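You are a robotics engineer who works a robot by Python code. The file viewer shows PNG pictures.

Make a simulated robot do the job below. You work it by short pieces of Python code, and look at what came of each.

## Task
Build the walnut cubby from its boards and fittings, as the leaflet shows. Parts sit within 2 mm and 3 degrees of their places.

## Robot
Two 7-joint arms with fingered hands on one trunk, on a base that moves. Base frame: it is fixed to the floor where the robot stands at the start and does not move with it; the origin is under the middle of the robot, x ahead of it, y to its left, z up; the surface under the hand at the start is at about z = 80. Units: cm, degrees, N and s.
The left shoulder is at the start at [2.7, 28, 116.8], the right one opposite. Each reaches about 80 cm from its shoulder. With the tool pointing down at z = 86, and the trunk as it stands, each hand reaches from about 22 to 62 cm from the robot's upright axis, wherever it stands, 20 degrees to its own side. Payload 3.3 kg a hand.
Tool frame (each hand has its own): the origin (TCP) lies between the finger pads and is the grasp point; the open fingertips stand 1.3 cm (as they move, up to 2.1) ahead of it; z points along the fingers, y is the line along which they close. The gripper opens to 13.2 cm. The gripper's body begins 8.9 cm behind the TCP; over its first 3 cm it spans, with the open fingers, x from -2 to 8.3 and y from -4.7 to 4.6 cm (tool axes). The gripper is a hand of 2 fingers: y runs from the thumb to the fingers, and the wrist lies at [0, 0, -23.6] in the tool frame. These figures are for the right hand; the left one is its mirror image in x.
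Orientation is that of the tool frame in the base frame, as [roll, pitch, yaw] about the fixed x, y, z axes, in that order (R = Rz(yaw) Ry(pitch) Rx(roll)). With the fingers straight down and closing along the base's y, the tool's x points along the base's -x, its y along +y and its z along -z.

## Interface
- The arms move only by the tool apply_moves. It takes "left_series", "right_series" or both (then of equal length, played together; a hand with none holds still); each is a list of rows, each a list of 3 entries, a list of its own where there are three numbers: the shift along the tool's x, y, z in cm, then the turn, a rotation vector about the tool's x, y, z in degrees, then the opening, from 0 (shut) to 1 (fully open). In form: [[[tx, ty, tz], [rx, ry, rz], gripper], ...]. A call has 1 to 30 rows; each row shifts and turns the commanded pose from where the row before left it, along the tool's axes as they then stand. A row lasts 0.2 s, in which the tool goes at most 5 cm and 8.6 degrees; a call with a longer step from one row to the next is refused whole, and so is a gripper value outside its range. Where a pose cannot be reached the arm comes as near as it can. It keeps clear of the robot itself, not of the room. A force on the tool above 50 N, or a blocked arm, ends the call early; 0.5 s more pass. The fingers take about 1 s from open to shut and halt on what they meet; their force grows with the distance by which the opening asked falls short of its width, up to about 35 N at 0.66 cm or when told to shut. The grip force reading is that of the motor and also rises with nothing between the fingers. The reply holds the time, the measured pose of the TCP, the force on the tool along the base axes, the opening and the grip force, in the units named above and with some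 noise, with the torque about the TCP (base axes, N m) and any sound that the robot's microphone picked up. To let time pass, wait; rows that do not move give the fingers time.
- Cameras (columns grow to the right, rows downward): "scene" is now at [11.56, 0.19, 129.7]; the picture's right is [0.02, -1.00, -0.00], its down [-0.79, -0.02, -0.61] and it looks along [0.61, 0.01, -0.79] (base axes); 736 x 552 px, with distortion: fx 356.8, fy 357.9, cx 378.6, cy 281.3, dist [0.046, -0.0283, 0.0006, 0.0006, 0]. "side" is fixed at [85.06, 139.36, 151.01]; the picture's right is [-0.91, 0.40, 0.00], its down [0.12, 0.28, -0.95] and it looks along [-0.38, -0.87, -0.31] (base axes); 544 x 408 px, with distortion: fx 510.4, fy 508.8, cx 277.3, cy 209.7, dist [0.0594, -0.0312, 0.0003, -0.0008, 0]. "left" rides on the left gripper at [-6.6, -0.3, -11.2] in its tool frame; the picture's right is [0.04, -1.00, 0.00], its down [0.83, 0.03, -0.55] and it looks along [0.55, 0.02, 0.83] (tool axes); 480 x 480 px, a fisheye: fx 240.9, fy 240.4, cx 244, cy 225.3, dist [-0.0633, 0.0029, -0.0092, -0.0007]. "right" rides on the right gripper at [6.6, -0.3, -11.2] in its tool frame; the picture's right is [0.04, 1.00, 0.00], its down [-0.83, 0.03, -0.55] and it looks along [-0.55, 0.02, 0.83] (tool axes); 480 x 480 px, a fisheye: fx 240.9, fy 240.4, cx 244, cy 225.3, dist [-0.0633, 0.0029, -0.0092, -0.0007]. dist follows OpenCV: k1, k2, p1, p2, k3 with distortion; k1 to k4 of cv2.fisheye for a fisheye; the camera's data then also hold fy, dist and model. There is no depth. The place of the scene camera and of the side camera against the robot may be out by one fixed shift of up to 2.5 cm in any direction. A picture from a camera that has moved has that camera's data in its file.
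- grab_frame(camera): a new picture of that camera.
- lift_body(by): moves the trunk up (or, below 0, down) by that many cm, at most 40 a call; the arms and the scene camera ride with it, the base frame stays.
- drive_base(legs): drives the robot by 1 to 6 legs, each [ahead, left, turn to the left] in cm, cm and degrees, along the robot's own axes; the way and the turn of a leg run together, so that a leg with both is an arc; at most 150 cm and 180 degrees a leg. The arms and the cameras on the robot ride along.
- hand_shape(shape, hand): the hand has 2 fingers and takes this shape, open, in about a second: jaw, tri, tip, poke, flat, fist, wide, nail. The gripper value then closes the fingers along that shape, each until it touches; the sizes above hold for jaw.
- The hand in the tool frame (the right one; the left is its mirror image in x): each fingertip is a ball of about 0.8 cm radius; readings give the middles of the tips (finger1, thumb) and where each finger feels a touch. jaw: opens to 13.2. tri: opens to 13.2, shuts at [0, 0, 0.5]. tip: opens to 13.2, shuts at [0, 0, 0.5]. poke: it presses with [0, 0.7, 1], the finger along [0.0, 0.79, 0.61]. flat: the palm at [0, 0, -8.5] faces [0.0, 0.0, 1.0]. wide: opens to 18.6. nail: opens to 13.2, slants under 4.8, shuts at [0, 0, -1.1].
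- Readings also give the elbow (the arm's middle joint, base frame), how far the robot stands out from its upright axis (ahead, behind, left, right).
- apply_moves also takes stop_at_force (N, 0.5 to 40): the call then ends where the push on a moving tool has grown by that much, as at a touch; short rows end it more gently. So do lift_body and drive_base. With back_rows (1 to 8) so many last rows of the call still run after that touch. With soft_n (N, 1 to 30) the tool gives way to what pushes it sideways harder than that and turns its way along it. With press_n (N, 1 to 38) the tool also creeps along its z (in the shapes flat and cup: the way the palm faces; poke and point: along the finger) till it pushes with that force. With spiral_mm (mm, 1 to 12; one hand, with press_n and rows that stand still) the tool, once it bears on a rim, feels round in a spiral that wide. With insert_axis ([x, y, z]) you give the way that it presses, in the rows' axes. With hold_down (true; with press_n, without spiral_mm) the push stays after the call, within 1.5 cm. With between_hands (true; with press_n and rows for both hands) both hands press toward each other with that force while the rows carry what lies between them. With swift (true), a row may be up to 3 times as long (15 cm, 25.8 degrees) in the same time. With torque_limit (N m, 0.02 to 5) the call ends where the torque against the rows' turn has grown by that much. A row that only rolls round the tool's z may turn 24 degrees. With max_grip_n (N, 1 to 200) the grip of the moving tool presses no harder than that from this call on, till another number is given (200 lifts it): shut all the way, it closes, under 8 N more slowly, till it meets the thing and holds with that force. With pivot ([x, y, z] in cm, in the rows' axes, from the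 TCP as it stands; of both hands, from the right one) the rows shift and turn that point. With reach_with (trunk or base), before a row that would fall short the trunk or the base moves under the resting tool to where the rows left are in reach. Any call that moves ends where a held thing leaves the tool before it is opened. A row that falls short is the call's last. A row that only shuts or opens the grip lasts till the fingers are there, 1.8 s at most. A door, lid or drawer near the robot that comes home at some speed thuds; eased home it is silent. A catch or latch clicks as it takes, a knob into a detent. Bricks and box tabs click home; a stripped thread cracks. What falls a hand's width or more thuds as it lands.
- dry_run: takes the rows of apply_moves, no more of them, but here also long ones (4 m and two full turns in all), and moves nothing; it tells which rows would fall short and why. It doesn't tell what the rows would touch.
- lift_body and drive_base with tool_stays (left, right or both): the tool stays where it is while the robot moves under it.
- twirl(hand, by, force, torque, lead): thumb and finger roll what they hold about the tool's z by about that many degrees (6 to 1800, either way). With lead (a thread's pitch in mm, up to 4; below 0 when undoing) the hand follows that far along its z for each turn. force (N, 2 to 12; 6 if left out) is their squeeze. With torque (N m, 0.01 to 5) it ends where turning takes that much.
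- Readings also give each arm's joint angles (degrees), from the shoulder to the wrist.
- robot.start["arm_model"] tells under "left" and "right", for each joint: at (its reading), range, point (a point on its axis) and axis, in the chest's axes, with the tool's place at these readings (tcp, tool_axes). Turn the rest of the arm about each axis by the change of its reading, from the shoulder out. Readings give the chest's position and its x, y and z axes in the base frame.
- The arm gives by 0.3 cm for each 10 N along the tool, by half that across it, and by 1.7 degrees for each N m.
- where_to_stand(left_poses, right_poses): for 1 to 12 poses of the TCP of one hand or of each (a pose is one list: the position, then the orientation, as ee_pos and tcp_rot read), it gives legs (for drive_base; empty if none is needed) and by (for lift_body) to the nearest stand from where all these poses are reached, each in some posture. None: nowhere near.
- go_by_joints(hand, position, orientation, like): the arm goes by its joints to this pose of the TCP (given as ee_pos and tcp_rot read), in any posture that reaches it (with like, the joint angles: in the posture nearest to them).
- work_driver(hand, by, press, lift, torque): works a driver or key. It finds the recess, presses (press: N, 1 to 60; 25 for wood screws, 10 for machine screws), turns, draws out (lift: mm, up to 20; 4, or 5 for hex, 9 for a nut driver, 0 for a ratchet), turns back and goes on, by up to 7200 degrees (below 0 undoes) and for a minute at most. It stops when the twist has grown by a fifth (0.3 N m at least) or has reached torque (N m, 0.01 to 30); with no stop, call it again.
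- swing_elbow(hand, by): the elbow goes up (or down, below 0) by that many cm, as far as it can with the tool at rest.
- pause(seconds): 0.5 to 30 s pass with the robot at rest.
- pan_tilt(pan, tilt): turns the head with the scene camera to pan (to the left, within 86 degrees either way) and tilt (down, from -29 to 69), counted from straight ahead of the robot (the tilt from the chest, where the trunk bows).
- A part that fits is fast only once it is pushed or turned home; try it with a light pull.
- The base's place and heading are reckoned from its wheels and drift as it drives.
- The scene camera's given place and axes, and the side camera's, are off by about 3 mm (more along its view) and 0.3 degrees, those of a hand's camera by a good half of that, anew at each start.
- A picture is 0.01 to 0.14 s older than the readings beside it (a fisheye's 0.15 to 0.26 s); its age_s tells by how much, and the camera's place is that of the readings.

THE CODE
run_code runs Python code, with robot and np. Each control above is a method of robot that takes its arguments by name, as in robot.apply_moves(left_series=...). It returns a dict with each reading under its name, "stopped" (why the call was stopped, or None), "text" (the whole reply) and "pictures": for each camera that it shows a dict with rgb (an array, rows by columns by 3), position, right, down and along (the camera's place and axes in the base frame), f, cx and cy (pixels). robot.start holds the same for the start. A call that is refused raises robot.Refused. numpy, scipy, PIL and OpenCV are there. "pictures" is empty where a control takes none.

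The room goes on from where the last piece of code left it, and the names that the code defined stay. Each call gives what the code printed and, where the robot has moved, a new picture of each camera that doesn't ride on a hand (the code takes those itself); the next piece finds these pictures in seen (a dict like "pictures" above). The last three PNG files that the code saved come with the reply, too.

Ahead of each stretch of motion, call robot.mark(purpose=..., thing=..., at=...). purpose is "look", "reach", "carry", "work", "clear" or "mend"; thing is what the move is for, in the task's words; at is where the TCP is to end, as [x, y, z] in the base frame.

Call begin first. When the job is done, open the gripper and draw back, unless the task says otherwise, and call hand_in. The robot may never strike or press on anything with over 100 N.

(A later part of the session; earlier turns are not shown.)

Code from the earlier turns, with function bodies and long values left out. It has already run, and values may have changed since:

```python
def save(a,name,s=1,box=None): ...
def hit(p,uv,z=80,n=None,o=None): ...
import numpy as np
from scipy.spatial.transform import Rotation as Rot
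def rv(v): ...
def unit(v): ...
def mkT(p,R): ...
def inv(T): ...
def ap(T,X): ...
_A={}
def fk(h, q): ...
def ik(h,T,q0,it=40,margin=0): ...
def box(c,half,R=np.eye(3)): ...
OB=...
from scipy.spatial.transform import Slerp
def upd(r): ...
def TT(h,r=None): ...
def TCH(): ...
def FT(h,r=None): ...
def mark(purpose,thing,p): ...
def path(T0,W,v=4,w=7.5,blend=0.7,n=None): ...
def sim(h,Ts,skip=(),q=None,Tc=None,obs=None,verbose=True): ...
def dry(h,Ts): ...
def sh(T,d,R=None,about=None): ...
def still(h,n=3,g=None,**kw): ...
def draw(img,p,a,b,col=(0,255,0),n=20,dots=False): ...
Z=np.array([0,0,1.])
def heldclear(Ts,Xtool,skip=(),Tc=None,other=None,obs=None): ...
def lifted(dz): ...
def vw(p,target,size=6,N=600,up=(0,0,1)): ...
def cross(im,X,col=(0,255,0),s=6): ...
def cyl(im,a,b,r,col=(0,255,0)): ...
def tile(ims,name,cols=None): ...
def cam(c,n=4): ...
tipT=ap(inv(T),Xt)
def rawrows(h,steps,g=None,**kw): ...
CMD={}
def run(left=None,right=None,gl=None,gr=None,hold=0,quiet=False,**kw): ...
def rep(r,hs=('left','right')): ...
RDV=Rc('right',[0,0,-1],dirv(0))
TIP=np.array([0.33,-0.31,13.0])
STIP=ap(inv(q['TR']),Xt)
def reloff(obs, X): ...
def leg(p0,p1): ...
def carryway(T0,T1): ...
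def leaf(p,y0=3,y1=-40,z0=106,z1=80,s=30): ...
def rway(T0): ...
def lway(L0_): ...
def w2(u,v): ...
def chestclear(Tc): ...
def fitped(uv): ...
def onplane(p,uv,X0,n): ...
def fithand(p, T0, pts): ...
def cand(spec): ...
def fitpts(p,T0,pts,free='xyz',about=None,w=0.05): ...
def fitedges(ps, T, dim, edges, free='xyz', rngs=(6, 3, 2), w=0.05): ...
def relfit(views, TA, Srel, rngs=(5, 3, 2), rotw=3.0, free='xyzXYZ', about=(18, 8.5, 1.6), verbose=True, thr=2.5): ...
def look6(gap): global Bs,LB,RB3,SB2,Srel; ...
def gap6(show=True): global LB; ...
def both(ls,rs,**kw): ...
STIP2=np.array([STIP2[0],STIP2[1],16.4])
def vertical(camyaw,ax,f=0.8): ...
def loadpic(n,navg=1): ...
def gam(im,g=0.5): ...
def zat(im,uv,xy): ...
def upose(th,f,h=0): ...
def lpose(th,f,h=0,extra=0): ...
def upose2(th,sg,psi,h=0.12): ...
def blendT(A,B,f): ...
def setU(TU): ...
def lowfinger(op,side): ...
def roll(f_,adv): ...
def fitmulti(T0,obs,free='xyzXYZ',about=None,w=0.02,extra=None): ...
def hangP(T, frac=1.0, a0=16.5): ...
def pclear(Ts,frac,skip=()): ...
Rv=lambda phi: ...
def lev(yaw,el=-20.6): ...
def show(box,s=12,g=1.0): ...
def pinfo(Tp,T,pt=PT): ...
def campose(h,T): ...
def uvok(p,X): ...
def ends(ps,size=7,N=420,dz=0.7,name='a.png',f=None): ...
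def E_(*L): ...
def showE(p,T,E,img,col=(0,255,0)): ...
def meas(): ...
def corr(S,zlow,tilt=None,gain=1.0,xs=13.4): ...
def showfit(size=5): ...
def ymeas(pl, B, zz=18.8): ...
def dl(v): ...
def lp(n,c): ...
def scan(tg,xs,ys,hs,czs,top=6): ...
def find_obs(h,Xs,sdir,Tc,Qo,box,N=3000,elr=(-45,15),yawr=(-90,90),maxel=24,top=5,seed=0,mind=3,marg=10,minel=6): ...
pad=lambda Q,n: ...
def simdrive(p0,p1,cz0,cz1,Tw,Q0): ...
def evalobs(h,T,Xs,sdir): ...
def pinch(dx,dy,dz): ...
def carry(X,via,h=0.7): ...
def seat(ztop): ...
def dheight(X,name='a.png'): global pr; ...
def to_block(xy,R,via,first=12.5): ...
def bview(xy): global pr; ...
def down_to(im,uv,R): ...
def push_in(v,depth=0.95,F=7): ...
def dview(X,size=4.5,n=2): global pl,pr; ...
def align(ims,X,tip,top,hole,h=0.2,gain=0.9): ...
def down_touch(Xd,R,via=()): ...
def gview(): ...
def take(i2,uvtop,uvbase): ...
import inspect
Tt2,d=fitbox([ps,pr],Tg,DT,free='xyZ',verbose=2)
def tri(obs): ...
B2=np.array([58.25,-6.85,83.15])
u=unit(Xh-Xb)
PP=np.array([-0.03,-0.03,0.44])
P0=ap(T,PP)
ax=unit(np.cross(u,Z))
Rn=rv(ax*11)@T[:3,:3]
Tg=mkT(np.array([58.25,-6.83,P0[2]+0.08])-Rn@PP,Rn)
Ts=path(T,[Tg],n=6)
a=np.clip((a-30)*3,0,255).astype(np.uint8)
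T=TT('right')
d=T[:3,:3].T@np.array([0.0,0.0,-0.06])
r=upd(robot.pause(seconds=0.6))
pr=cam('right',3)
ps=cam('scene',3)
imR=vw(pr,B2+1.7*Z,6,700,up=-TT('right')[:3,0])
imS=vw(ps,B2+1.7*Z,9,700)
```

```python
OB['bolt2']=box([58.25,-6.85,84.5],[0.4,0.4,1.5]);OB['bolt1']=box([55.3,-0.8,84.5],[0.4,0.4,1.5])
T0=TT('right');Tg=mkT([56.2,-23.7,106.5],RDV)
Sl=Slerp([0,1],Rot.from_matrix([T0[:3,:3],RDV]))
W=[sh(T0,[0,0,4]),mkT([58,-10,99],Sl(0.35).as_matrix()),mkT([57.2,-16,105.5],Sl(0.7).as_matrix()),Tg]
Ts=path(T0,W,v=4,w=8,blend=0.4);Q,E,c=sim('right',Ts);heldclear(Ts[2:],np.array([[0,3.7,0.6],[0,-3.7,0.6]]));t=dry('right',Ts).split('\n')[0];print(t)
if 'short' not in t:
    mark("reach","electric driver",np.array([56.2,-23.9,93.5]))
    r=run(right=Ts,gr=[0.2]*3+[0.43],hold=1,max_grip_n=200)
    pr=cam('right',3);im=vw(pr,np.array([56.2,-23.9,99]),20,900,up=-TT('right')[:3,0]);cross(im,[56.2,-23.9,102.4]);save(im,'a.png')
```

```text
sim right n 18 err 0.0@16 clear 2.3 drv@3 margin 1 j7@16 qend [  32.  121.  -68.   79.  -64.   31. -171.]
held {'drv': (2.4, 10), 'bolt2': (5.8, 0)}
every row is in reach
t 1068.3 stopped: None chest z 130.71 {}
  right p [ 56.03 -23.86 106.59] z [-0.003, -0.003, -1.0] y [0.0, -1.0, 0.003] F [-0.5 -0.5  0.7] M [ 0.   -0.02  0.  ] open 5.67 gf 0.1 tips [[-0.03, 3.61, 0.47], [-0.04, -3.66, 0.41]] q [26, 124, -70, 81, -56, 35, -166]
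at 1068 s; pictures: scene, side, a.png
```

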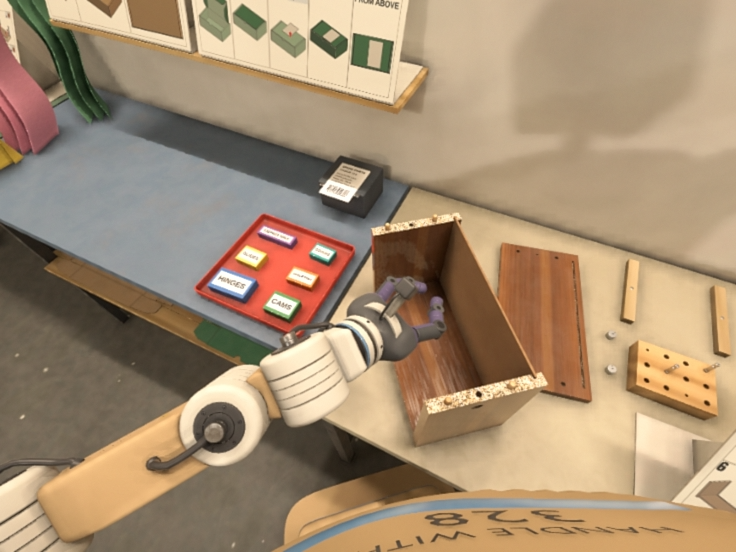

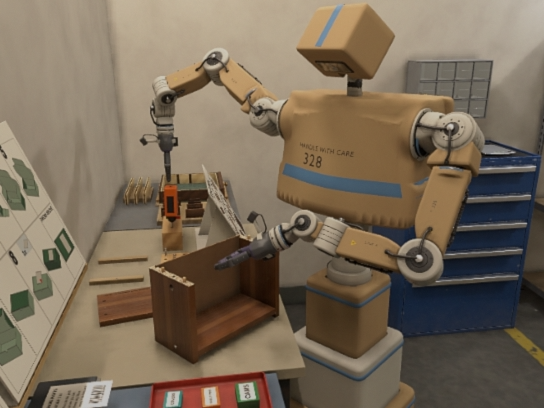

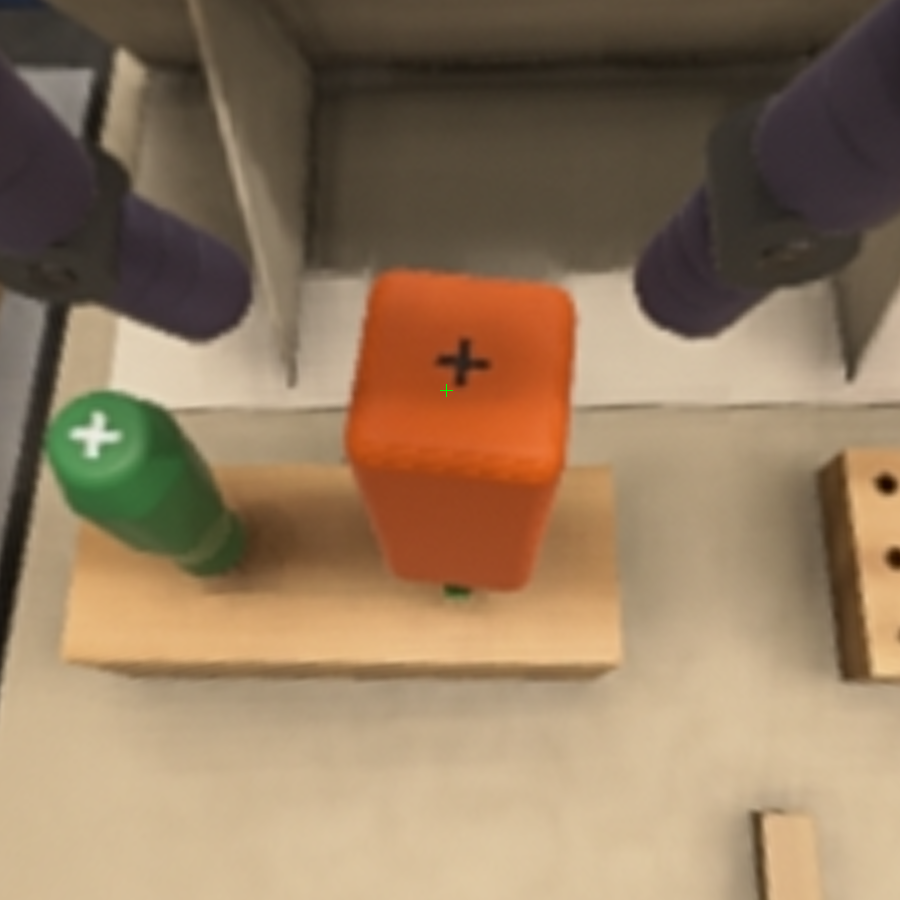

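```python
print('plus',hit(im,(463,362),102.4).round(2))
for uv in [(375,270),(577,288),(560,470),(347,450)]: print(hit(im,uv,102.3).round(2))
print('bottom edge',hit(im,(400,582),90.8).round(2),hit(im,(525,590),90.8).round(2))
a=hit(im,(400,270),102.3);b=hit(im,(555,285),102.3);print(np.degrees(np.arctan2(*(b-a)[[1,0]])))
sd=cam('side',4);i2=vw(sd,np.array([56.2,-23.9,96]),25,700);draw(i2['rgb'],i2,np.array([56.2,-23.9,85]),np.array([56.2,-23.9,106]),dots=True);save(i2,'a.png')
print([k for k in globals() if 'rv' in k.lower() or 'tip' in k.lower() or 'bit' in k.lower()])
```

```text
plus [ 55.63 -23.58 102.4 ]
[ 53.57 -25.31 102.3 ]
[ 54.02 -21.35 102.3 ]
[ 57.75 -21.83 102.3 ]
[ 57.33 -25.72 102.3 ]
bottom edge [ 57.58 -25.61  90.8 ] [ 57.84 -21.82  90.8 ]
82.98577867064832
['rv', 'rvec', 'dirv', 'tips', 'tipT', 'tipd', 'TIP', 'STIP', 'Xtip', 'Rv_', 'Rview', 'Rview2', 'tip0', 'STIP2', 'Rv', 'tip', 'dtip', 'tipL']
at 1068 s; pictures: a.png
```

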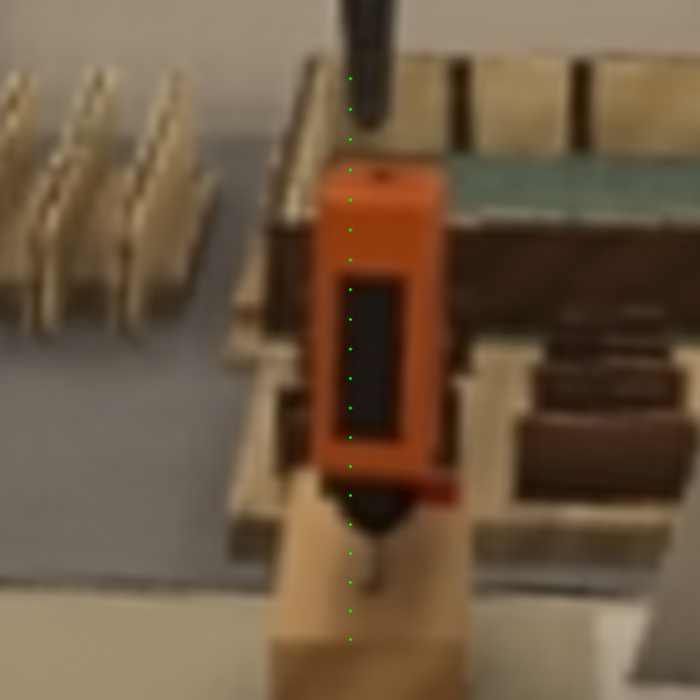

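```python
DRV=np.array([55.7,-23.6]);Rd=Rv(-5)
T0=TT('right');W=[mkT([DRV[0],DRV[1],103.5],Rd),mkT([DRV[0],DRV[1],94.7],Rd)]
Ts=path(T0,W,v=3,blend=0.3);sim('right',Ts,skip=('drv',))
r=run(right=Ts,hold=1,quiet=True);print(TT('right')[:3,3],FT('right')[0].round(1),r['stopped'])
T=TT('right');Ts=path(T,[mkT([DRV[0],DRV[1],93.0],Rd)],v=0.25)
r=run(right=Ts,stop_at_force=4)
pr=cam('right',2);save(pr,'a.png')
```

```text
sim right n 6 err 0.0@2 clear 0.6 green@5 margin 8 j7@0 qend [  37.  110.  -88.   79.  -43.   24. -157.]
[ 55.77 -23.47  94.64] [0.8 0.7 1. ] None
t 1072.0 stopped: stopped in row 8 (right hand): the force on the tool changed by as much as was asked; the commanded pose now lies on the row's line, as far along as the tool got chest z 130.56 {'right_touch': [[-0.15, 2.19, -8.71], None]}
  right p [ 55.79 -23.58  93.61] z [0.006, 0.003, -1.0] y [-0.091, -0.996, -0.003] F [ 1.1 -0.5  2.5] M [0.03 0.07 0.01] open 5.67 gf 0.1 tips [[-0.03, 3.61, 0.47], [-0.04, -3.66, 0.41]] q [33, 110, -89, 79, -37, 26, -154]
at 1073 s; pictures: scene, side, a.png
```

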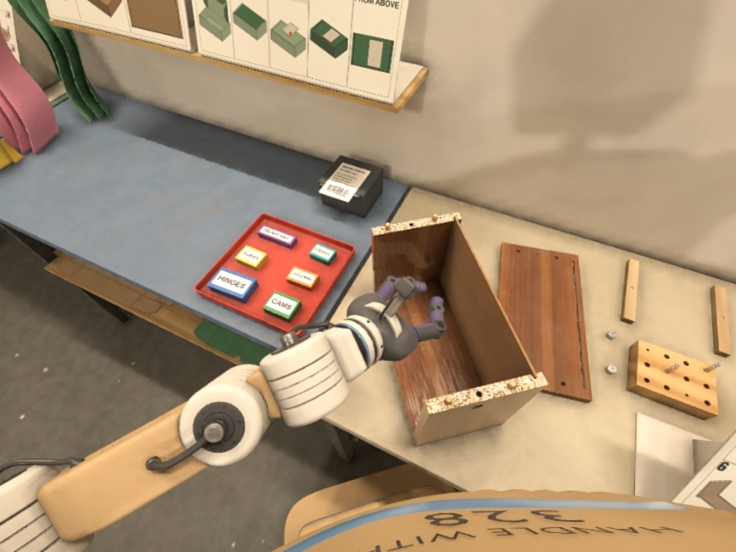

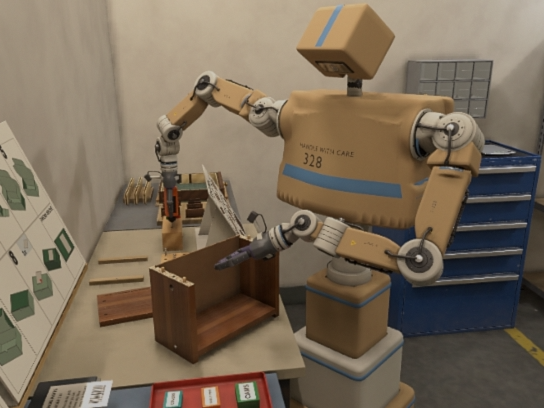

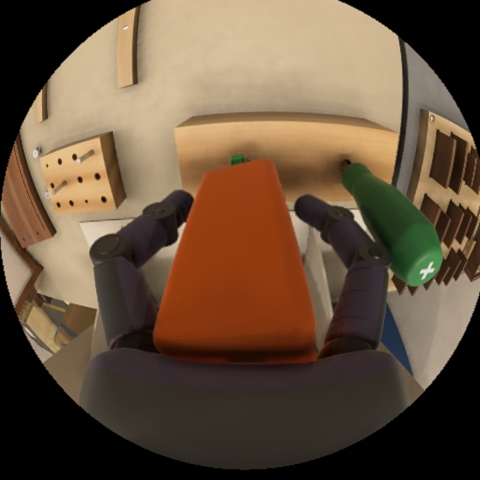

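```python
r=still('right',2,g=0,max_grip_n=200);TDRV=TT('right')
T0=TT('right');Rb=Rv(-75);Tg=mkT([58.25,-6.85,100.6],Rb)
W=[sh(T0,[0,0,10.5]),mkT([57.2,-14,103.5],Rv(-45)),Tg]
Ts=path(T0,W,v=3,w=7,blend=0.3);Q,E,c=sim('right',Ts,skip=('drv',));heldclear(Ts[4:],np.array([[0,0,13.],[0,0,9]]),skip=('drv',));t=dry('right',Ts).split('\n')[0];print(t)
print(np.array([T[:3,3] for T in Ts]).round(1).tolist())
```

```text
t 1075.7 stopped: None chest z 130.56 {'left_mean force': [-0.08, 0.07, 0.3], 'right_mean force': [0.46, -0.22, 1.8], 'right_touch': [[-0.1, 2.11, 0.26], [0.0, -2.32, 0.22]]}
  right p [ 55.7  -23.55  93.55] z [0.004, 0.001, -1.0] y [-0.091, -0.996, -0.002] F [ 1.7 -1.3  1.1] M [0.01 0.02 0.05] open 4.26 gf 35.2 tips [[-0.06, 2.63, 0.29], [0.03, -2.73, 0.31]] q [33, 110, -89, 79, -37, 25, -154]
sim right n 15 err 0.0@3 clear 0.8 green@0 margin 12 j5@14 qend [ 36. 107. -52. 104. -72.  10. -63.]
held {'holder': (2.8, 2), 'block': (4.4, 10), 'bolt2': (1.6, 10)}
every row is in reach
[[55.7, -23.6, 94.7], [55.7, -23.6, 97.4], [55.7, -23.6, 100.4], [55.7, -23.5, 103.2], [55.9, -22.3, 104.0], [56.2, -20.6, 103.9], [56.4, -18.9, 103.8], [56.7, -17.3, 103.7], [56.9, -15.6, 103.6], [57.2, -14.0, 103.4], [57.4, -12.3, 102.8], [57.7, -10.7, 102.1], [57.9, -9.0, 101.5], [58.2, -7.5, 100.9], [58.2, -6.8, 100.6]]
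at 1076 s; pictures: scene, side
```

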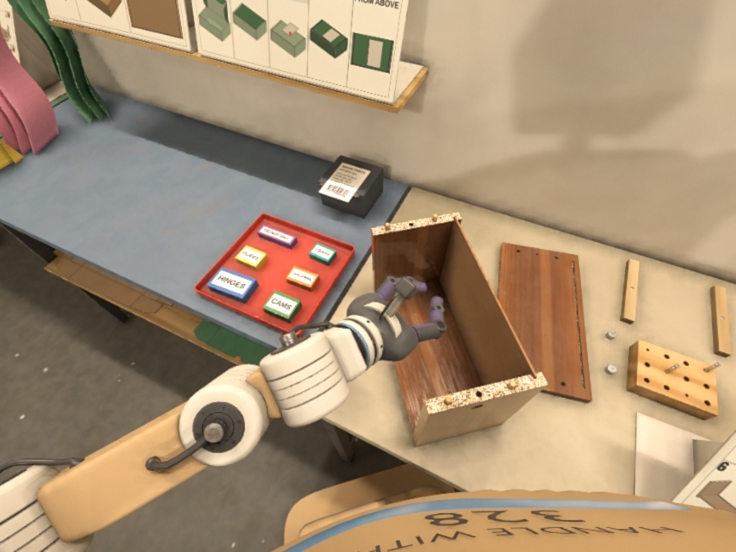

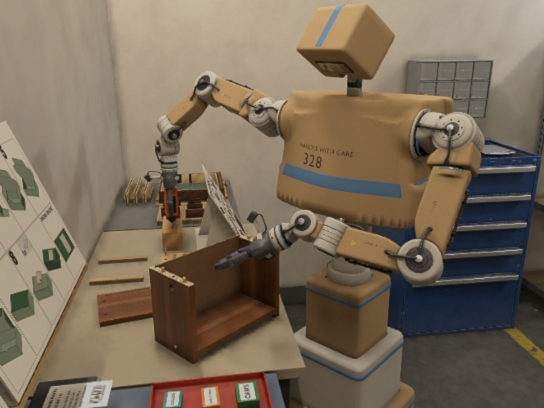

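```python
mark("reach","bolt",Tg[:3,3])
r=run(right=Ts,hold=1)
r=upd(robot.pan_tilt(pan=-55,tilt=52))
def bview2(X,sz=5,n=3):
    global pr,ps,imR,imS
    pr=cam('right',n);ps=cam('scene',n);T=TT('right')
    imR=vw(pr,X,sz,700,up=-T[:3,0]);imS=vw(ps,X,sz+2,700);return imR,imS
H2=np.array([58.25,-6.85,85.9])
bview2(H2+0.8*Z)
for im in (imR,imS): cross(im,H2);cross(im,ap(TT('right'),[0,0,13]),(255,0,0))
tile([imR,imS],'a.png')
```

```text
t 1079.4 stopped: None chest z 130.6 {'right_touch': [[-0.15, 2.22, 0.45], [0.09, -2.25, 0.3]]}
  right p [ 58.28  -6.82 100.57] z [0.0, -0.002, -1.0] y [-0.965, -0.264, 0.0] F [ 0.6  0.1 -3.7] M [ 0.   -0.01  0.  ] open 4.15 gf 35.2 tips [[-0.04, 2.59, 0.4], [-0.03, -2.59, 0.31]] q [35, 109, -53, 106, -70, 10, -63]
at 1081 s; pictures: scene, side, a.png
```

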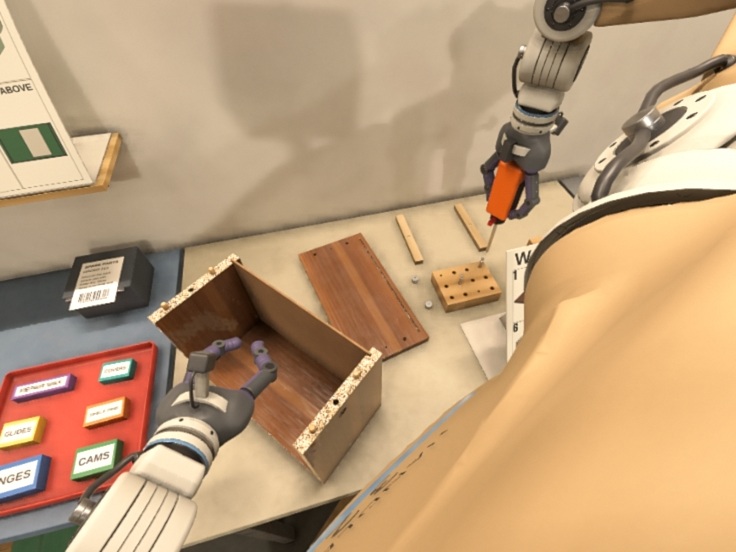

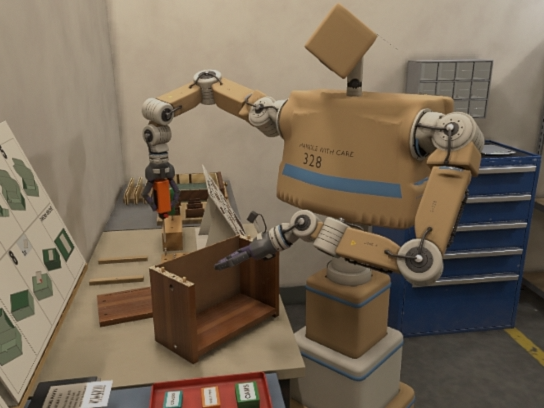

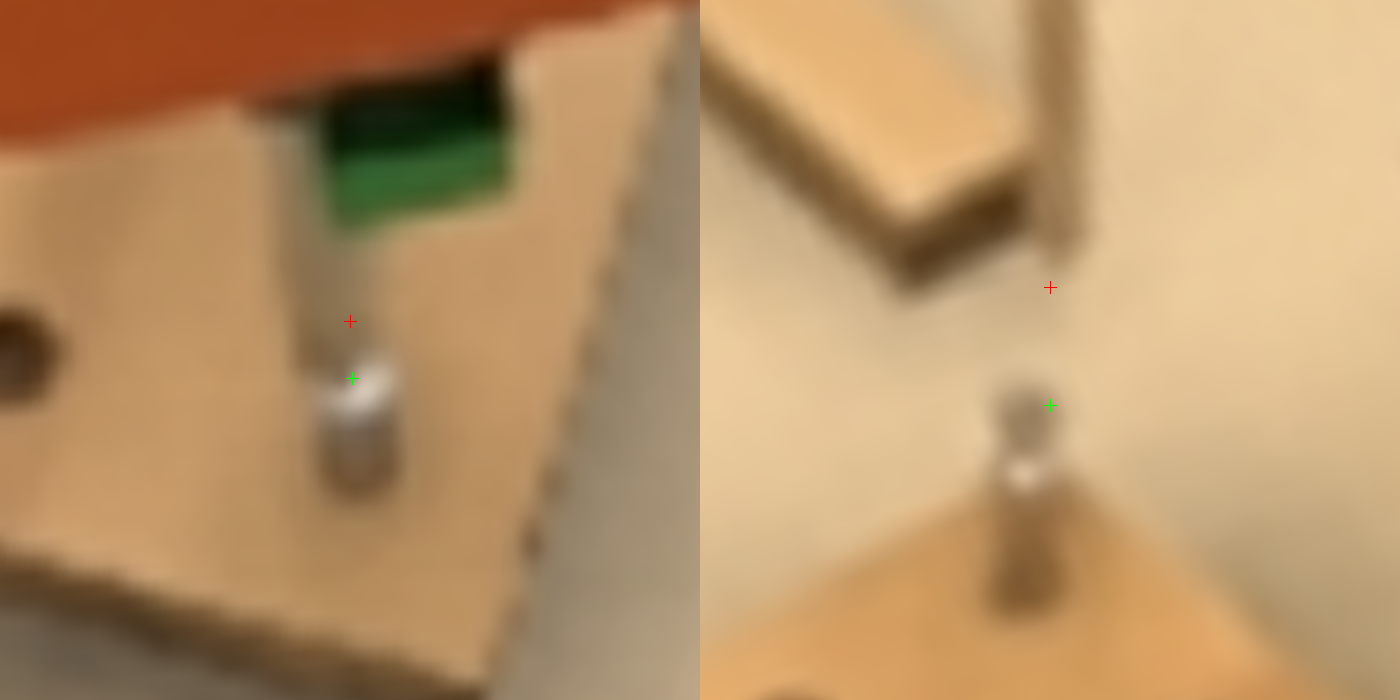

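```python
d=reloff([(imR,(333,368),(358,389)),(imS,(357,268),(326,403))],H2+0.8*Z);print(d)
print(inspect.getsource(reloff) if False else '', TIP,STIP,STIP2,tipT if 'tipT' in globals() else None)
def contrast(im,lo=None,hi=None):
    a=im['rgb'].astype(float);lo=np.percentile(a,1,axis=(0,1));hi=np.percentile(a,99.7,axis=(0,1));q=dict(im);q['rgb']=np.clip((a-lo)/(hi-lo)*255,0,255).astype(np.uint8);return q
pr=cam('right',8);i2=vw(pr,H2+0.8*Z,2.5,700,up=-TT('right')[:3,0]);save(contrast(i2),'a.png')
```

```text
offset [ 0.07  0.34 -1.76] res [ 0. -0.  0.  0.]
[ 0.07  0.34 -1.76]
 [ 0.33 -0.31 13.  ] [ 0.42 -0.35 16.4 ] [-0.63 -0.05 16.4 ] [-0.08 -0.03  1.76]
at 1081 s; pictures: a.png
```

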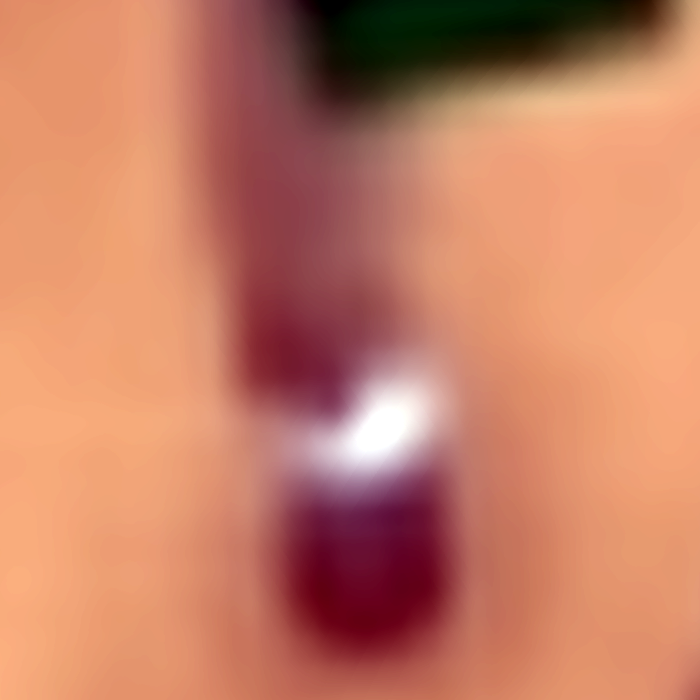

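```python
def nudge(h,d,n=2,**kw):
    T=TT(h);s=T[:3,:3].T@np.asarray(d,float)/n
    r=rawrows(h,[s]*n+[[0,0,0]],**kw);print('moved',(TT(h)[:3,3]-T[:3,3]).round(2),'F',FT(h)[0].round(1),r['stopped']);return r
nudge('right',[0.06,0.30,-1.1],n=3)
bview2(H2+0.3*Z,sz=3.5,n=5)
tile([contrast(imR),contrast(imS)],'a.png')
```

```text
moved [ 0.05  0.31 -1.12] F [-0.5 -0.1 -2.3] None
at 1082 s; pictures: scene, side, a.png
```

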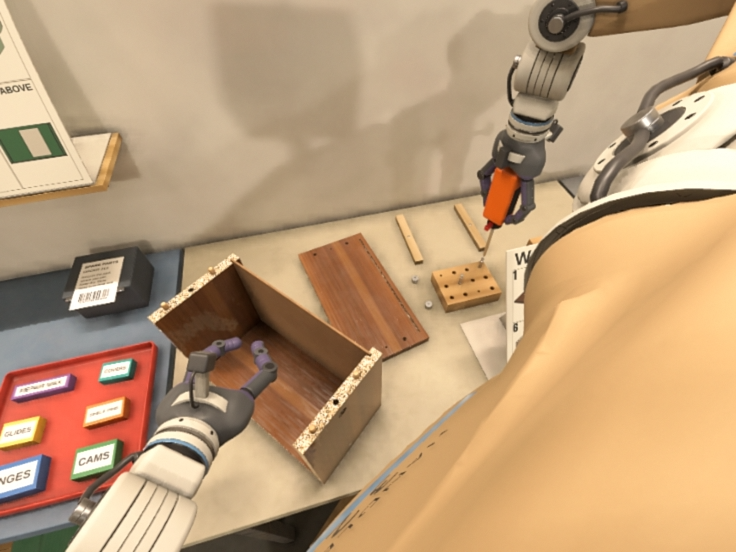

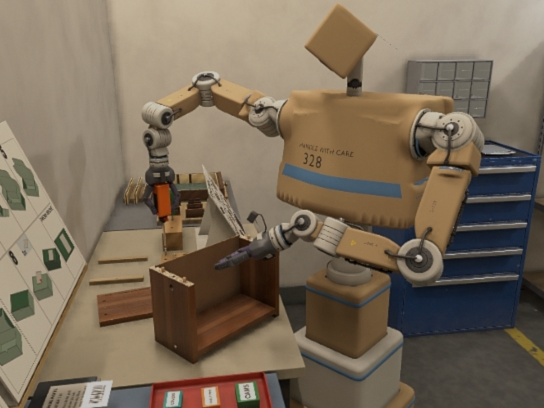

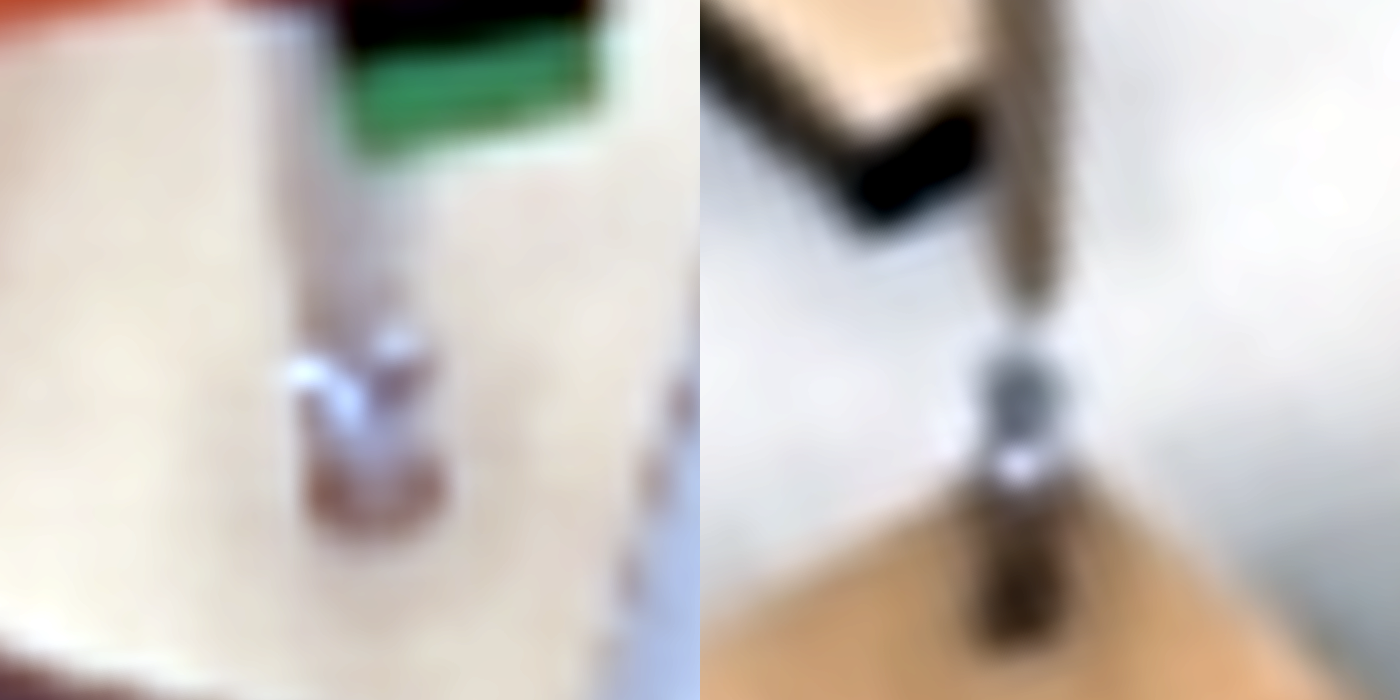

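```python
T0=TT('right');BT=ap(inv(T0),H2+0.6*Z);print('bit tip in tool',BT)
mark("reach","bolt",T0[:3,3]+[0,0,1.2])
r=upd(robot.work_driver(hand='right',by=360,press=5,lift=20));CMD.clear();rep(r,'right');print(r['text'][:600])
bview2(H2+0.3*Z,sz=7,n=4)
tile([contrast(imR),contrast(imS)],'a.png')
```

```text
bit tip in tool [ 0.26  0.14 12.95]
t 1107.2 stopped: None chest z 130.6 {'left_mean force': [0.25, -0.06, -0.04], 'right_mean force': [-0.15, -0.11, -3.29], 'right_touch': [[-0.16, 2.17, 0.45], [0.11, -2.14, 0.21]], 'turned': 0.0}
  right p [ 58.23  -6.92 100.53] z [0.0, 0.013, -1.0] y [-0.965, -0.264, -0.003] F [ 0.   0.9 -2.7] M [ 0.02  0.02 -0.01] open 4.12 gf 34.3 tips [[-0.04, 2.59, 0.4], [-0.03, -2.59, 0.31]] q [34, 110, -54, 105, -68, 11, -63]
clock: 1107.2
left_ee_pos: [51.07, 29.76, 99.08]
left_tcp_rot: [163.4, 61.4, 131.5]
left_wrist_force: [0.7, -1.5, -0.2]
left_mean force: [0.25, -0.06, -0.04]
left_ft_torque: [-0.03, -0.01, -0.01]
left_opening: 1.3
left_grip_force: 0.0
left_shape: jaw
left_fingertips: [[-0.06, 1.52, 0.61], [0.0, -1.53, 0.52]]
left_joint angles: [31.9, 7.3, -74.1, 103.7, -3.7, -47.0, 119.0]
left_elbow: [16.09, 61.35, 106.41]
right_ee_pos: [55.93, -19.0, 100.53]
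right_tcp_rot: [-179.8, 0.7, -86.7]
right_wrist_force: [0.2, 0.9, -2.7]
right_mean force: [-0.15, -0.11, -3.29]
right_ft_torque: [0.02, 0.02, -0.01]
righ
at 1107 s; pictures: scene, side, a.png
```

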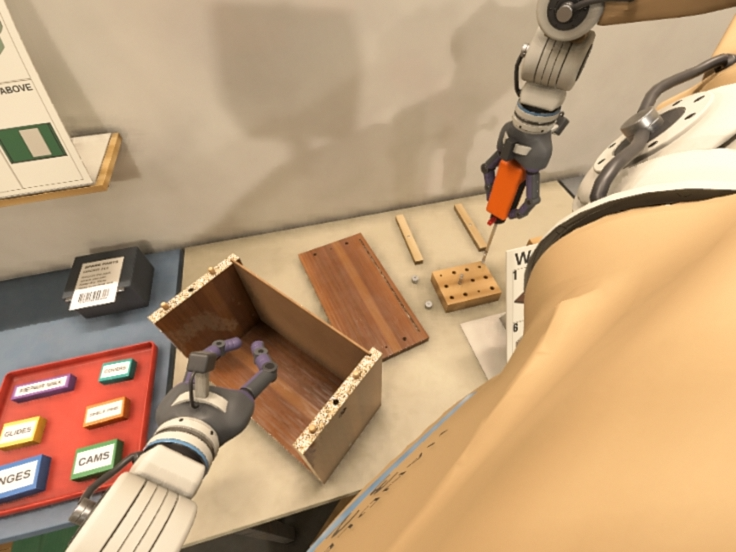

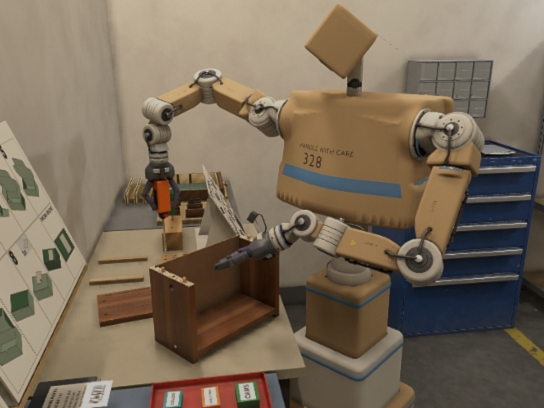

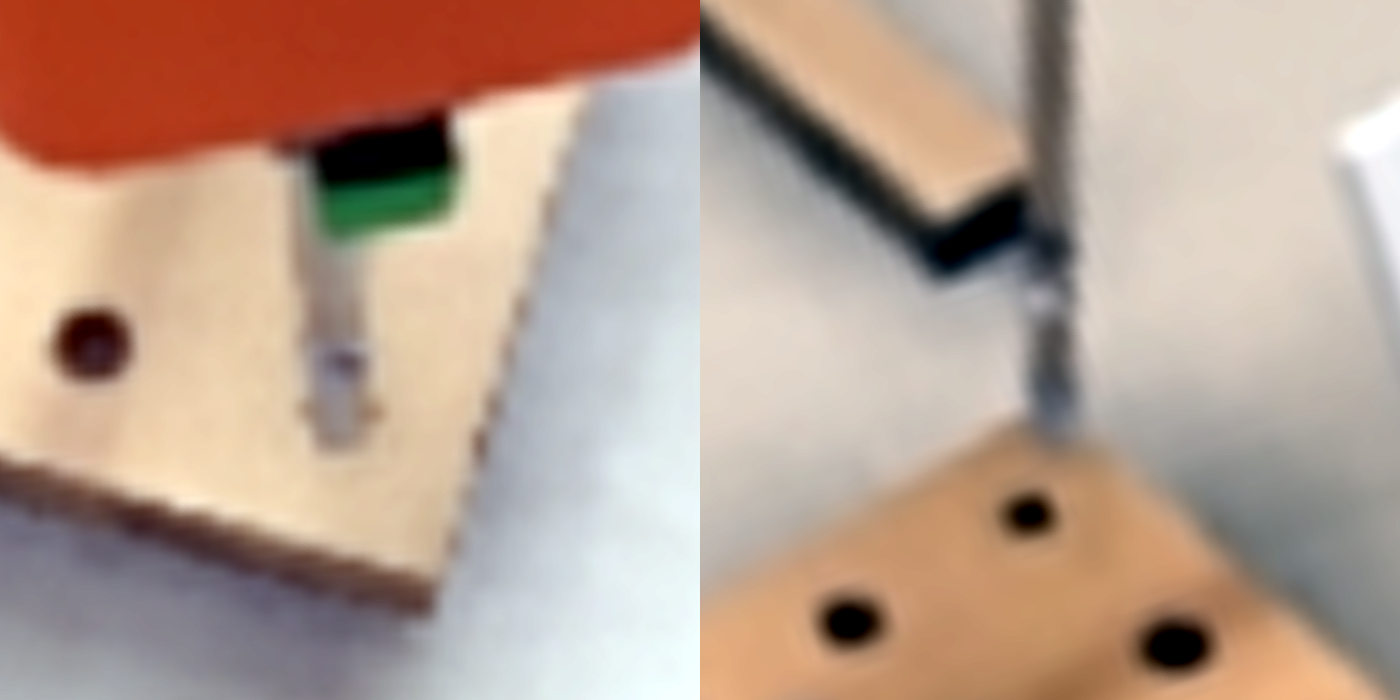

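```python
print(r['text'][-400:])
d=reloff([(imR,(341,440),(341,410)),(imS,(352,440),(328,513))],B2+0.5*Z)
T0=TT('right');BTIP=ap(inv(T0),B2-d);print('bolt tip in tool',BTIP)
PF=ap(Tt2,[30.2,8.35,1.6]);PN=ap(Tt2,[1.8,8.5,1.6]);print(PF,PN)
Rg=Rv(-95);Tg=mkT(PF+1.5*Z-Rg@BTIP,Rg)
W=[mkT([62,0,101.3],Rv(-80)),sh(Tg,[-1,-2,1.5]),Tg]
Ts=path(T0,W,v=3,w=6,blend=0.6);Q,E,c=sim('right',Ts,skip=('drv',));heldclear(Ts,np.array([BTIP,[0,0,9]]),skip=('drv','bolt2'));t=dry('right',Ts).split('\n')[0];print(t)
if 'short' not in t:
    mark("carry","bolt",Tg[:3,3]);r=run(right=Ts,hold=2)
    bview2(PF+0.8*Z,sz=6,n=4)
    tile([contrast(imR),contrast(imS)],'a.png')
```

```text
21]]
right_joint angles: [34.5, 109.5, -53.5, 105.2, -68.2, 11.3, -63.4]
right_elbow: [36.64, -23.46, 137.75]
trunk travel left (down, up): [-58.9, 17.2]
robot x, y, heading: [12.87, 26.82, 26.1]
stands out: [39.1, 31.1, 34.7, 69.7]
chest position: [12.96, 27.05, 130.6]
chest axes: [[0.8971, 0.4418, -0.008], [-0.4418, 0.8971, 0.0029], [0.0084, 0.001, 1.0]]
head pan, tilt: [-55.1, 52.0]
turned: 0.0
offset [-0.15  0.54 -0.91] res [ 0. -0.  0.  0.]
bolt tip in tool [ 0.7   0.01 16.46]
[74.31 23.14 81.6 ] [46.31 18.35 81.6 ]
sim right n 14 err 2.6@13 clear 5.8 wall@13 margin 1 j1@2 qend [-65. 146.  23.  67. -40.  34.  -7.]
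held {'table': (3.1, 13), 'block': (1.0, 0), 'top': (1.5, 13), 'bolt1': (5.4, 1), 'cam1': (5.2, 5)}
right hand would fall short: row 13, 14 (row 13: joint 1, 2 at its end (1 is at the shoulder); short by 2.6 cm and 1.0 degrees; another posture of the arm reaches the last pose; with reach_with the robot looks for a place from which the rows are in reach)
at 1107 s; pictures: scene, side
```

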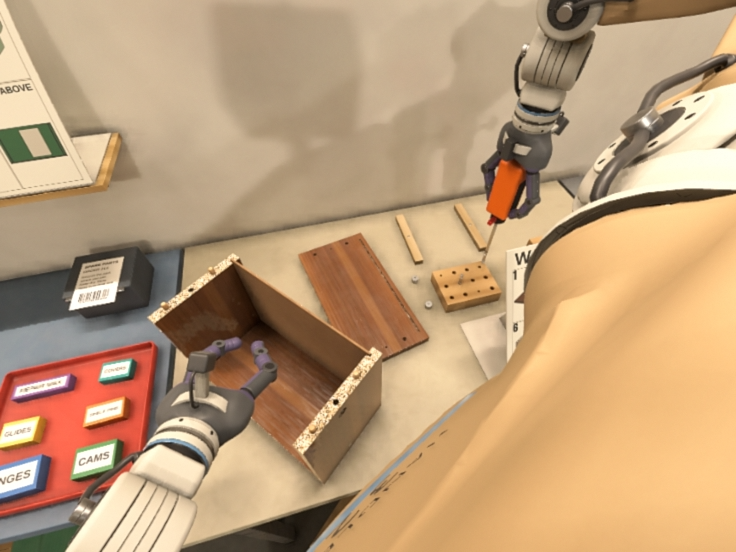

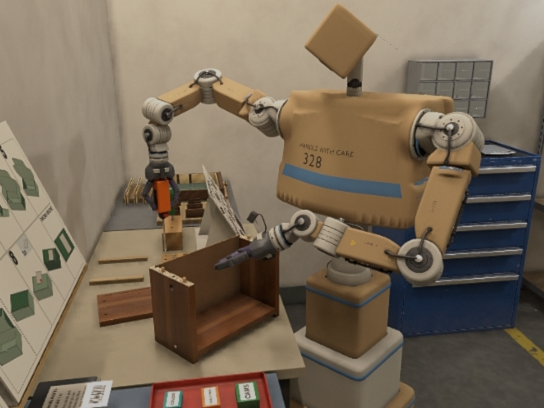

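```python
def selfmotion(h,T,Tc,q0,sgn,n=40,step=3):
    A=_A[h];q=ik(h,inv(Tc)@T,q0,20)[0][0];out=[];prev=None
    for i in range(n):
        p,R,P,W=fk(h,q);J=np.concatenate([np.cross(W,p[:,None]-P),20*W],2)[0].T
        N=np.linalg.svd(J)[2][-1]
        if prev is None: N=N*np.sign(N[0])*sgn
        elif N@prev<0: N=-N
        prev=N;q2=q+N*step
        if (q2<A['lo']).any() or (q2>A['hi']).any(): break
        q=ik(h,inv(Tc)@T,q2,10)[0][0];out.append((q.copy(),ap(Tc,fk(h,q)[2][0,3])))
    return out
for dz in (0,6,12):
    print('dz',dz)
    q0=sim('right',[T0],Tc=lifted(dz),verbose=False)[0][0]
    for sg in (1,-1):
        o=selfmotion('right',T0,lifted(dz),q0,sg)
        for q,e in o[::6]: print('  ',sg,q.round(),e.round(1))
```

```text
dz 0
   1 [ 36. 108. -53. 104. -71.  10. -64.] [ 40.7 -15.8 137. ]
   1 [ 50. 105. -61. 103. -78.   8. -66.] [ 40.6 -16.4 134.9]
   1 [ 64. 103. -70. 102. -83.   5. -67.] [ 40.5 -16.6 133.2]
   -1 [ 32. 109. -51. 105. -68.  11. -63.] [ 40.8 -15.5 137.8]
   -1 [ 19. 113. -47. 106. -58.  15. -60.] [ 41.3 -14.3 140.3]
   -1 [  7. 119. -45. 107. -47.  18. -56.] [ 42.  -12.4 142.9]
   -1 [ -3. 125. -46. 108. -34.  20. -52.] [ 43.   -9.9 145.2]
   -1 [-12. 130. -48. 109. -21.  22. -48.] [ 44.2  -6.9 146.9]
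   -1 [-21. 136. -51. 109.  -7.  23. -43.] [ 45.7  -3.7 147.8]
   -1 [-30. 140. -55. 109.   7.  23. -38.] [ 47.2  -0.5 147.8]
dz 6
   1 [ 35. 103. -63. 101. -61.   6. -65.] [ 42.2 -15.4 140.4]
   1 [ 49. 101. -73. 100. -66.   4. -66.] [ 41.8 -15.8 139.1]
   1 [ 63. 101. -83.  99. -69.   2. -68.] [ 41.5 -16.1 138. ]
   1 [ 77. 100. -94.  99. -73.   0. -69.] [ 41.3 -16.3 136.9]
   1 [  91.  101. -104.   98.  -77.   -2.  -70.] [ 41.  -16.4 135.8]
   1 [ 105.  102. -114.   97.  -81.   -4.  -71.] [ 40.8 -16.5 134.5]
   -1 [ 31. 103. -60. 101. -59.   6. -64.] [ 42.4 -15.2 140.9]
   -1 [ 17. 106. -52. 102. -53.   8. -62.] [ 43.  -14.3 142.5]
   -1 [  3. 110. -46. 103. -44.  11. -58.] [ 43.8 -13.  144.4]
   -1 [ -9. 115. -43. 104. -34.  13. -54.] [ 45.  -11.  146.4]
   -1 [-20. 120. -42. 105. -22.  15. -49.] [ 46.4  -8.4 148. ]
   -1 [-30. 126. -44. 105.  -9.  16. -44.] [ 48.   -5.4 149. ]
   -1 [-39. 132. -47. 105.   4.  16. -39.] [ 49.5  -2.1 149.2]
dz 12
   1 [ 35.  96. -72.  95. -52.   2. -67.] [ 43.8 -14.5 143.2]
   1 [ 49.  95. -84.  94. -54.   1. -68.] [ 43.5 -14.7 142.7]
   1 [ 62.  95. -95.  94. -56.   1. -68.] [ 43.3 -14.9 142.2]
   1 [  76.   96. -107.   94.  -58.   -0.  -69.] [ 43.  -15.  141.7]
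   1 [  89.   96. -119.   93.  -60.   -1.  -70.] [ 42.8 -15.2 141.2]
   1 [ 103.   97. -130.   93.  -62.   -2.  -72.] [ 42.4 -15.4 140.4]
   1 [ 117.   99. -140.   92.  -66.   -4.  -73.] [ 42.  -15.6 139.3]
   -1 [ 31.  96. -68.  95. -52.   3. -66.] [ 43.9 -14.4 143.3]
   -1 [ 17.  97. -57.  95. -49.   3. -65.] [ 44.2 -14.1 143.9]
   -1 [  3.  98. -46.  96. -46.   5. -63.] [ 44.7 -13.6 144.7]
   -1 [-11. 101. -37.  96. -40.   6. -61.] [ 45.4 -12.8 145.8]
   -1 [-24. 106. -32.  97. -32.   8. -57.] [ 46.6 -11.3 147.3]
   -1 [-35. 112. -31.  98. -21.  10. -51.] [ 48.1  -8.9 148.8]
   -1 [-44. 118. -32.  99.  -8.  12. -45.] [ 49.7  -6.1 149.7]
at 1107 s; pictures: none, as the robot has not moved
```

```python
res=[]
for vx,vy,vz,tx in [(68,-8,99,0),(72,-8,99,0),(66,-10,98.5,0),(70,-2,99,0),(64,-7,98.3,0),(68,-7,99,8),(68,-7,99,-8),(65,-6,99,15),(65,-6,99,-15)]:
    Rm=rv(np.array([0.787,0.617,0])*tx)@Rv(-80)
    tipv=np.array([vx,vy,vz-16.46])
    W=[sh(T0,[3.2,-0.3,0.2]),mkT(tipv-Rm@BTIP,Rm),sh(Tg,[-0.5,-4,0.7]),Tg]
    Ts=path(T0,W,v=3,w=6,blend=0.5);Q,E,c=sim('right',Ts,skip=('drv',),verbose=False);t=dry('right',Ts).split('\n')[0]
    print((vx,vy,vz,tx),E.max().round(1),Q[-1].round(),t[:110])
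```

```text
(68, -8, 99, 0) 2.6 [-65. 146.  23.  67. -40.  34.  -7.] right hand would fall short: row 14, 15, 16 (row 14: joint 1, 2 at its end (1 is at the shoulder); short by 1.
(72, -8, 99, 0) 2.6 [-65. 146.  23.  67. -40.  34.  -7.] right hand would fall short: row 15, 16, 17 (row 15: joint 1, 2 at its end (1 is at the shoulder); short by 1.
(66, -10, 98.5, 0) 2.6 [-65. 146.  23.  67. -40.  34.  -7.] right hand would fall short: row 14, 15, 16 (row 14: joint 1, 2 at its end (1 is at the shoulder); short by 1.
(70, -2, 99, 0) 2.6 [-65. 146.  23.  67. -40.  34.  -7.] right hand would fall short: row 13, 14, 15 (row 13: joint 1, 2 at its end (1 is at the shoulder); short by 1.
(64, -7, 98.3, 0) 2.6 [-65. 146.  23.  67. -40.  34.  -7.] right hand would fall short: row 13, 14, 15 (row 13: joint 1, 2 at its end (1 is at the shoulder); short by 0.
(68, -7, 99, 8) 2.6 [-65. 146.  23.  67. -40.  34.  -7.] right hand would fall short: row 15, 16, 17 (row 15: joint 1, 2 at its end (1 is at the shoulder); short by 1.
(68, -7, 99, -8) 2.6 [-65. 146.  23.  67. -40.  34.  -7.] right hand would fall short: row 13, 14, 15 (row 13: joint 1, 2 at its end (1 is at the shoulder); short by 1.
(65, -6, 99, 15) 2.6 [-65. 146.  23.  67. -40.  34.  -7.] right hand would fall short: row 15, 16, 17 (row 15: joint 1, 2 at its end (1 is at the shoulder); short by 1.
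(65, -6, 99, -15) 2.6 [-65. 146.  23.  67. -40.  34.  -7.] right hand would fall short: row 13, 14, 15 (row 13: joint 1, 2 at its end (1 is at the shoulder); short by 0.
at 1107 s; pictures: scene, side
```

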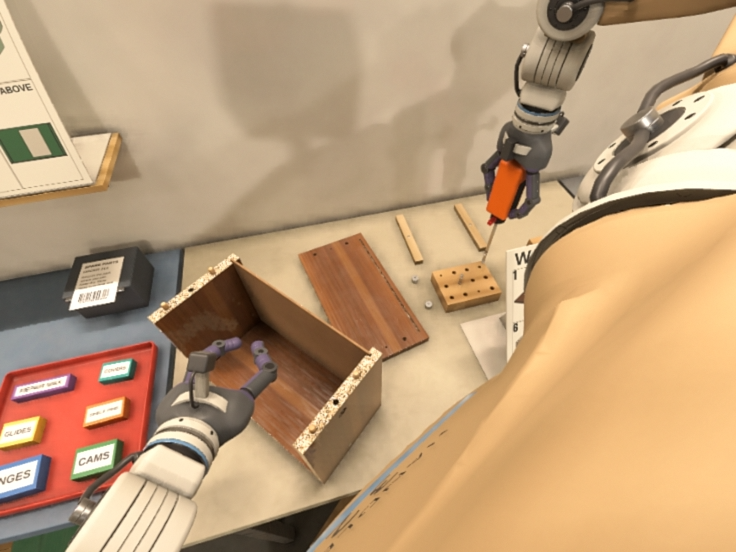

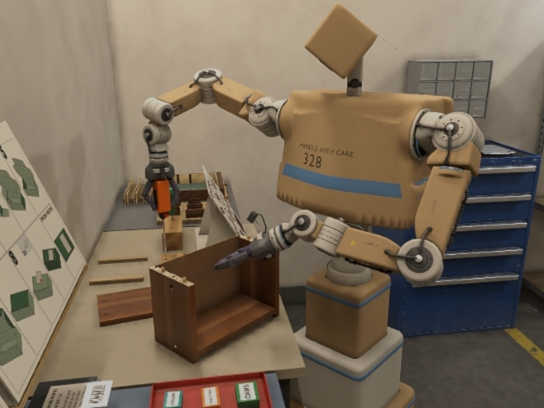

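```python
for tipv in ([58.25,-7.3,84.1],[62,-5,83.2],[63,0,83.2],[66,-3,83],[68,-5,83],[66,2,83]):
    Tm=mkT(np.array(tipv)-Rv(-78)@BTIP,Rv(-78))
    Ts=path(T0,[Tm],v=2);q=sim('right',Ts,verbose=False)[0][-1]
    o=selfmotion('right',Tm,TCH(),q,1,n=80)
    print(tipv,q.round(),len(o))
    for q1,e in (o[len(o)//2],o[-3],o[-1]):
        Q,E,c=sim('right',path(Tm,[sh(Tg,[-1,-3,1]),Tg],v=3),q=q1,verbose=False)
        print('    ',q1.round(),e.round(1),'->',E.max().round(1),Q[-1].round(),'minJ5',Q[:,4].min().round())
```

```text
[58.25, -7.3, 84.1] [ 34. 108. -51. 105. -71.  10. -59.] 12
     [ 50. 104. -60. 104. -79.   7. -61.] [ 40.8 -16.3 134.7] -> 2.6 [-65. 146.  23.  67. -40.  34.  -7.] minJ5 -83.0
     [ 57. 104. -65. 104. -82.   5. -62.] [ 40.7 -16.4 133.9] -> 2.6 [-65. 146.  23.  67. -40.  34.  -7.] minJ5 -83.0
     [ 62. 103. -68. 103. -83.   5. -62.] [ 40.7 -16.5 133.3] -> 2.6 [-65. 146.  23.  67. -40.  34.  -7.] minJ5 -83.0
[62, -5, 83.2] [ 30.  95. -37.  93. -83.   4. -63.] 1
Traceback (most recent call last):
  File "code430", line 6, in <module>
    for q1,e in (o[len(o)//2],o[-3],o[-1]):
                              ~^^^^
IndexError: list index out of range
at 1107 s; pictures: none, as the robot has not moved
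```

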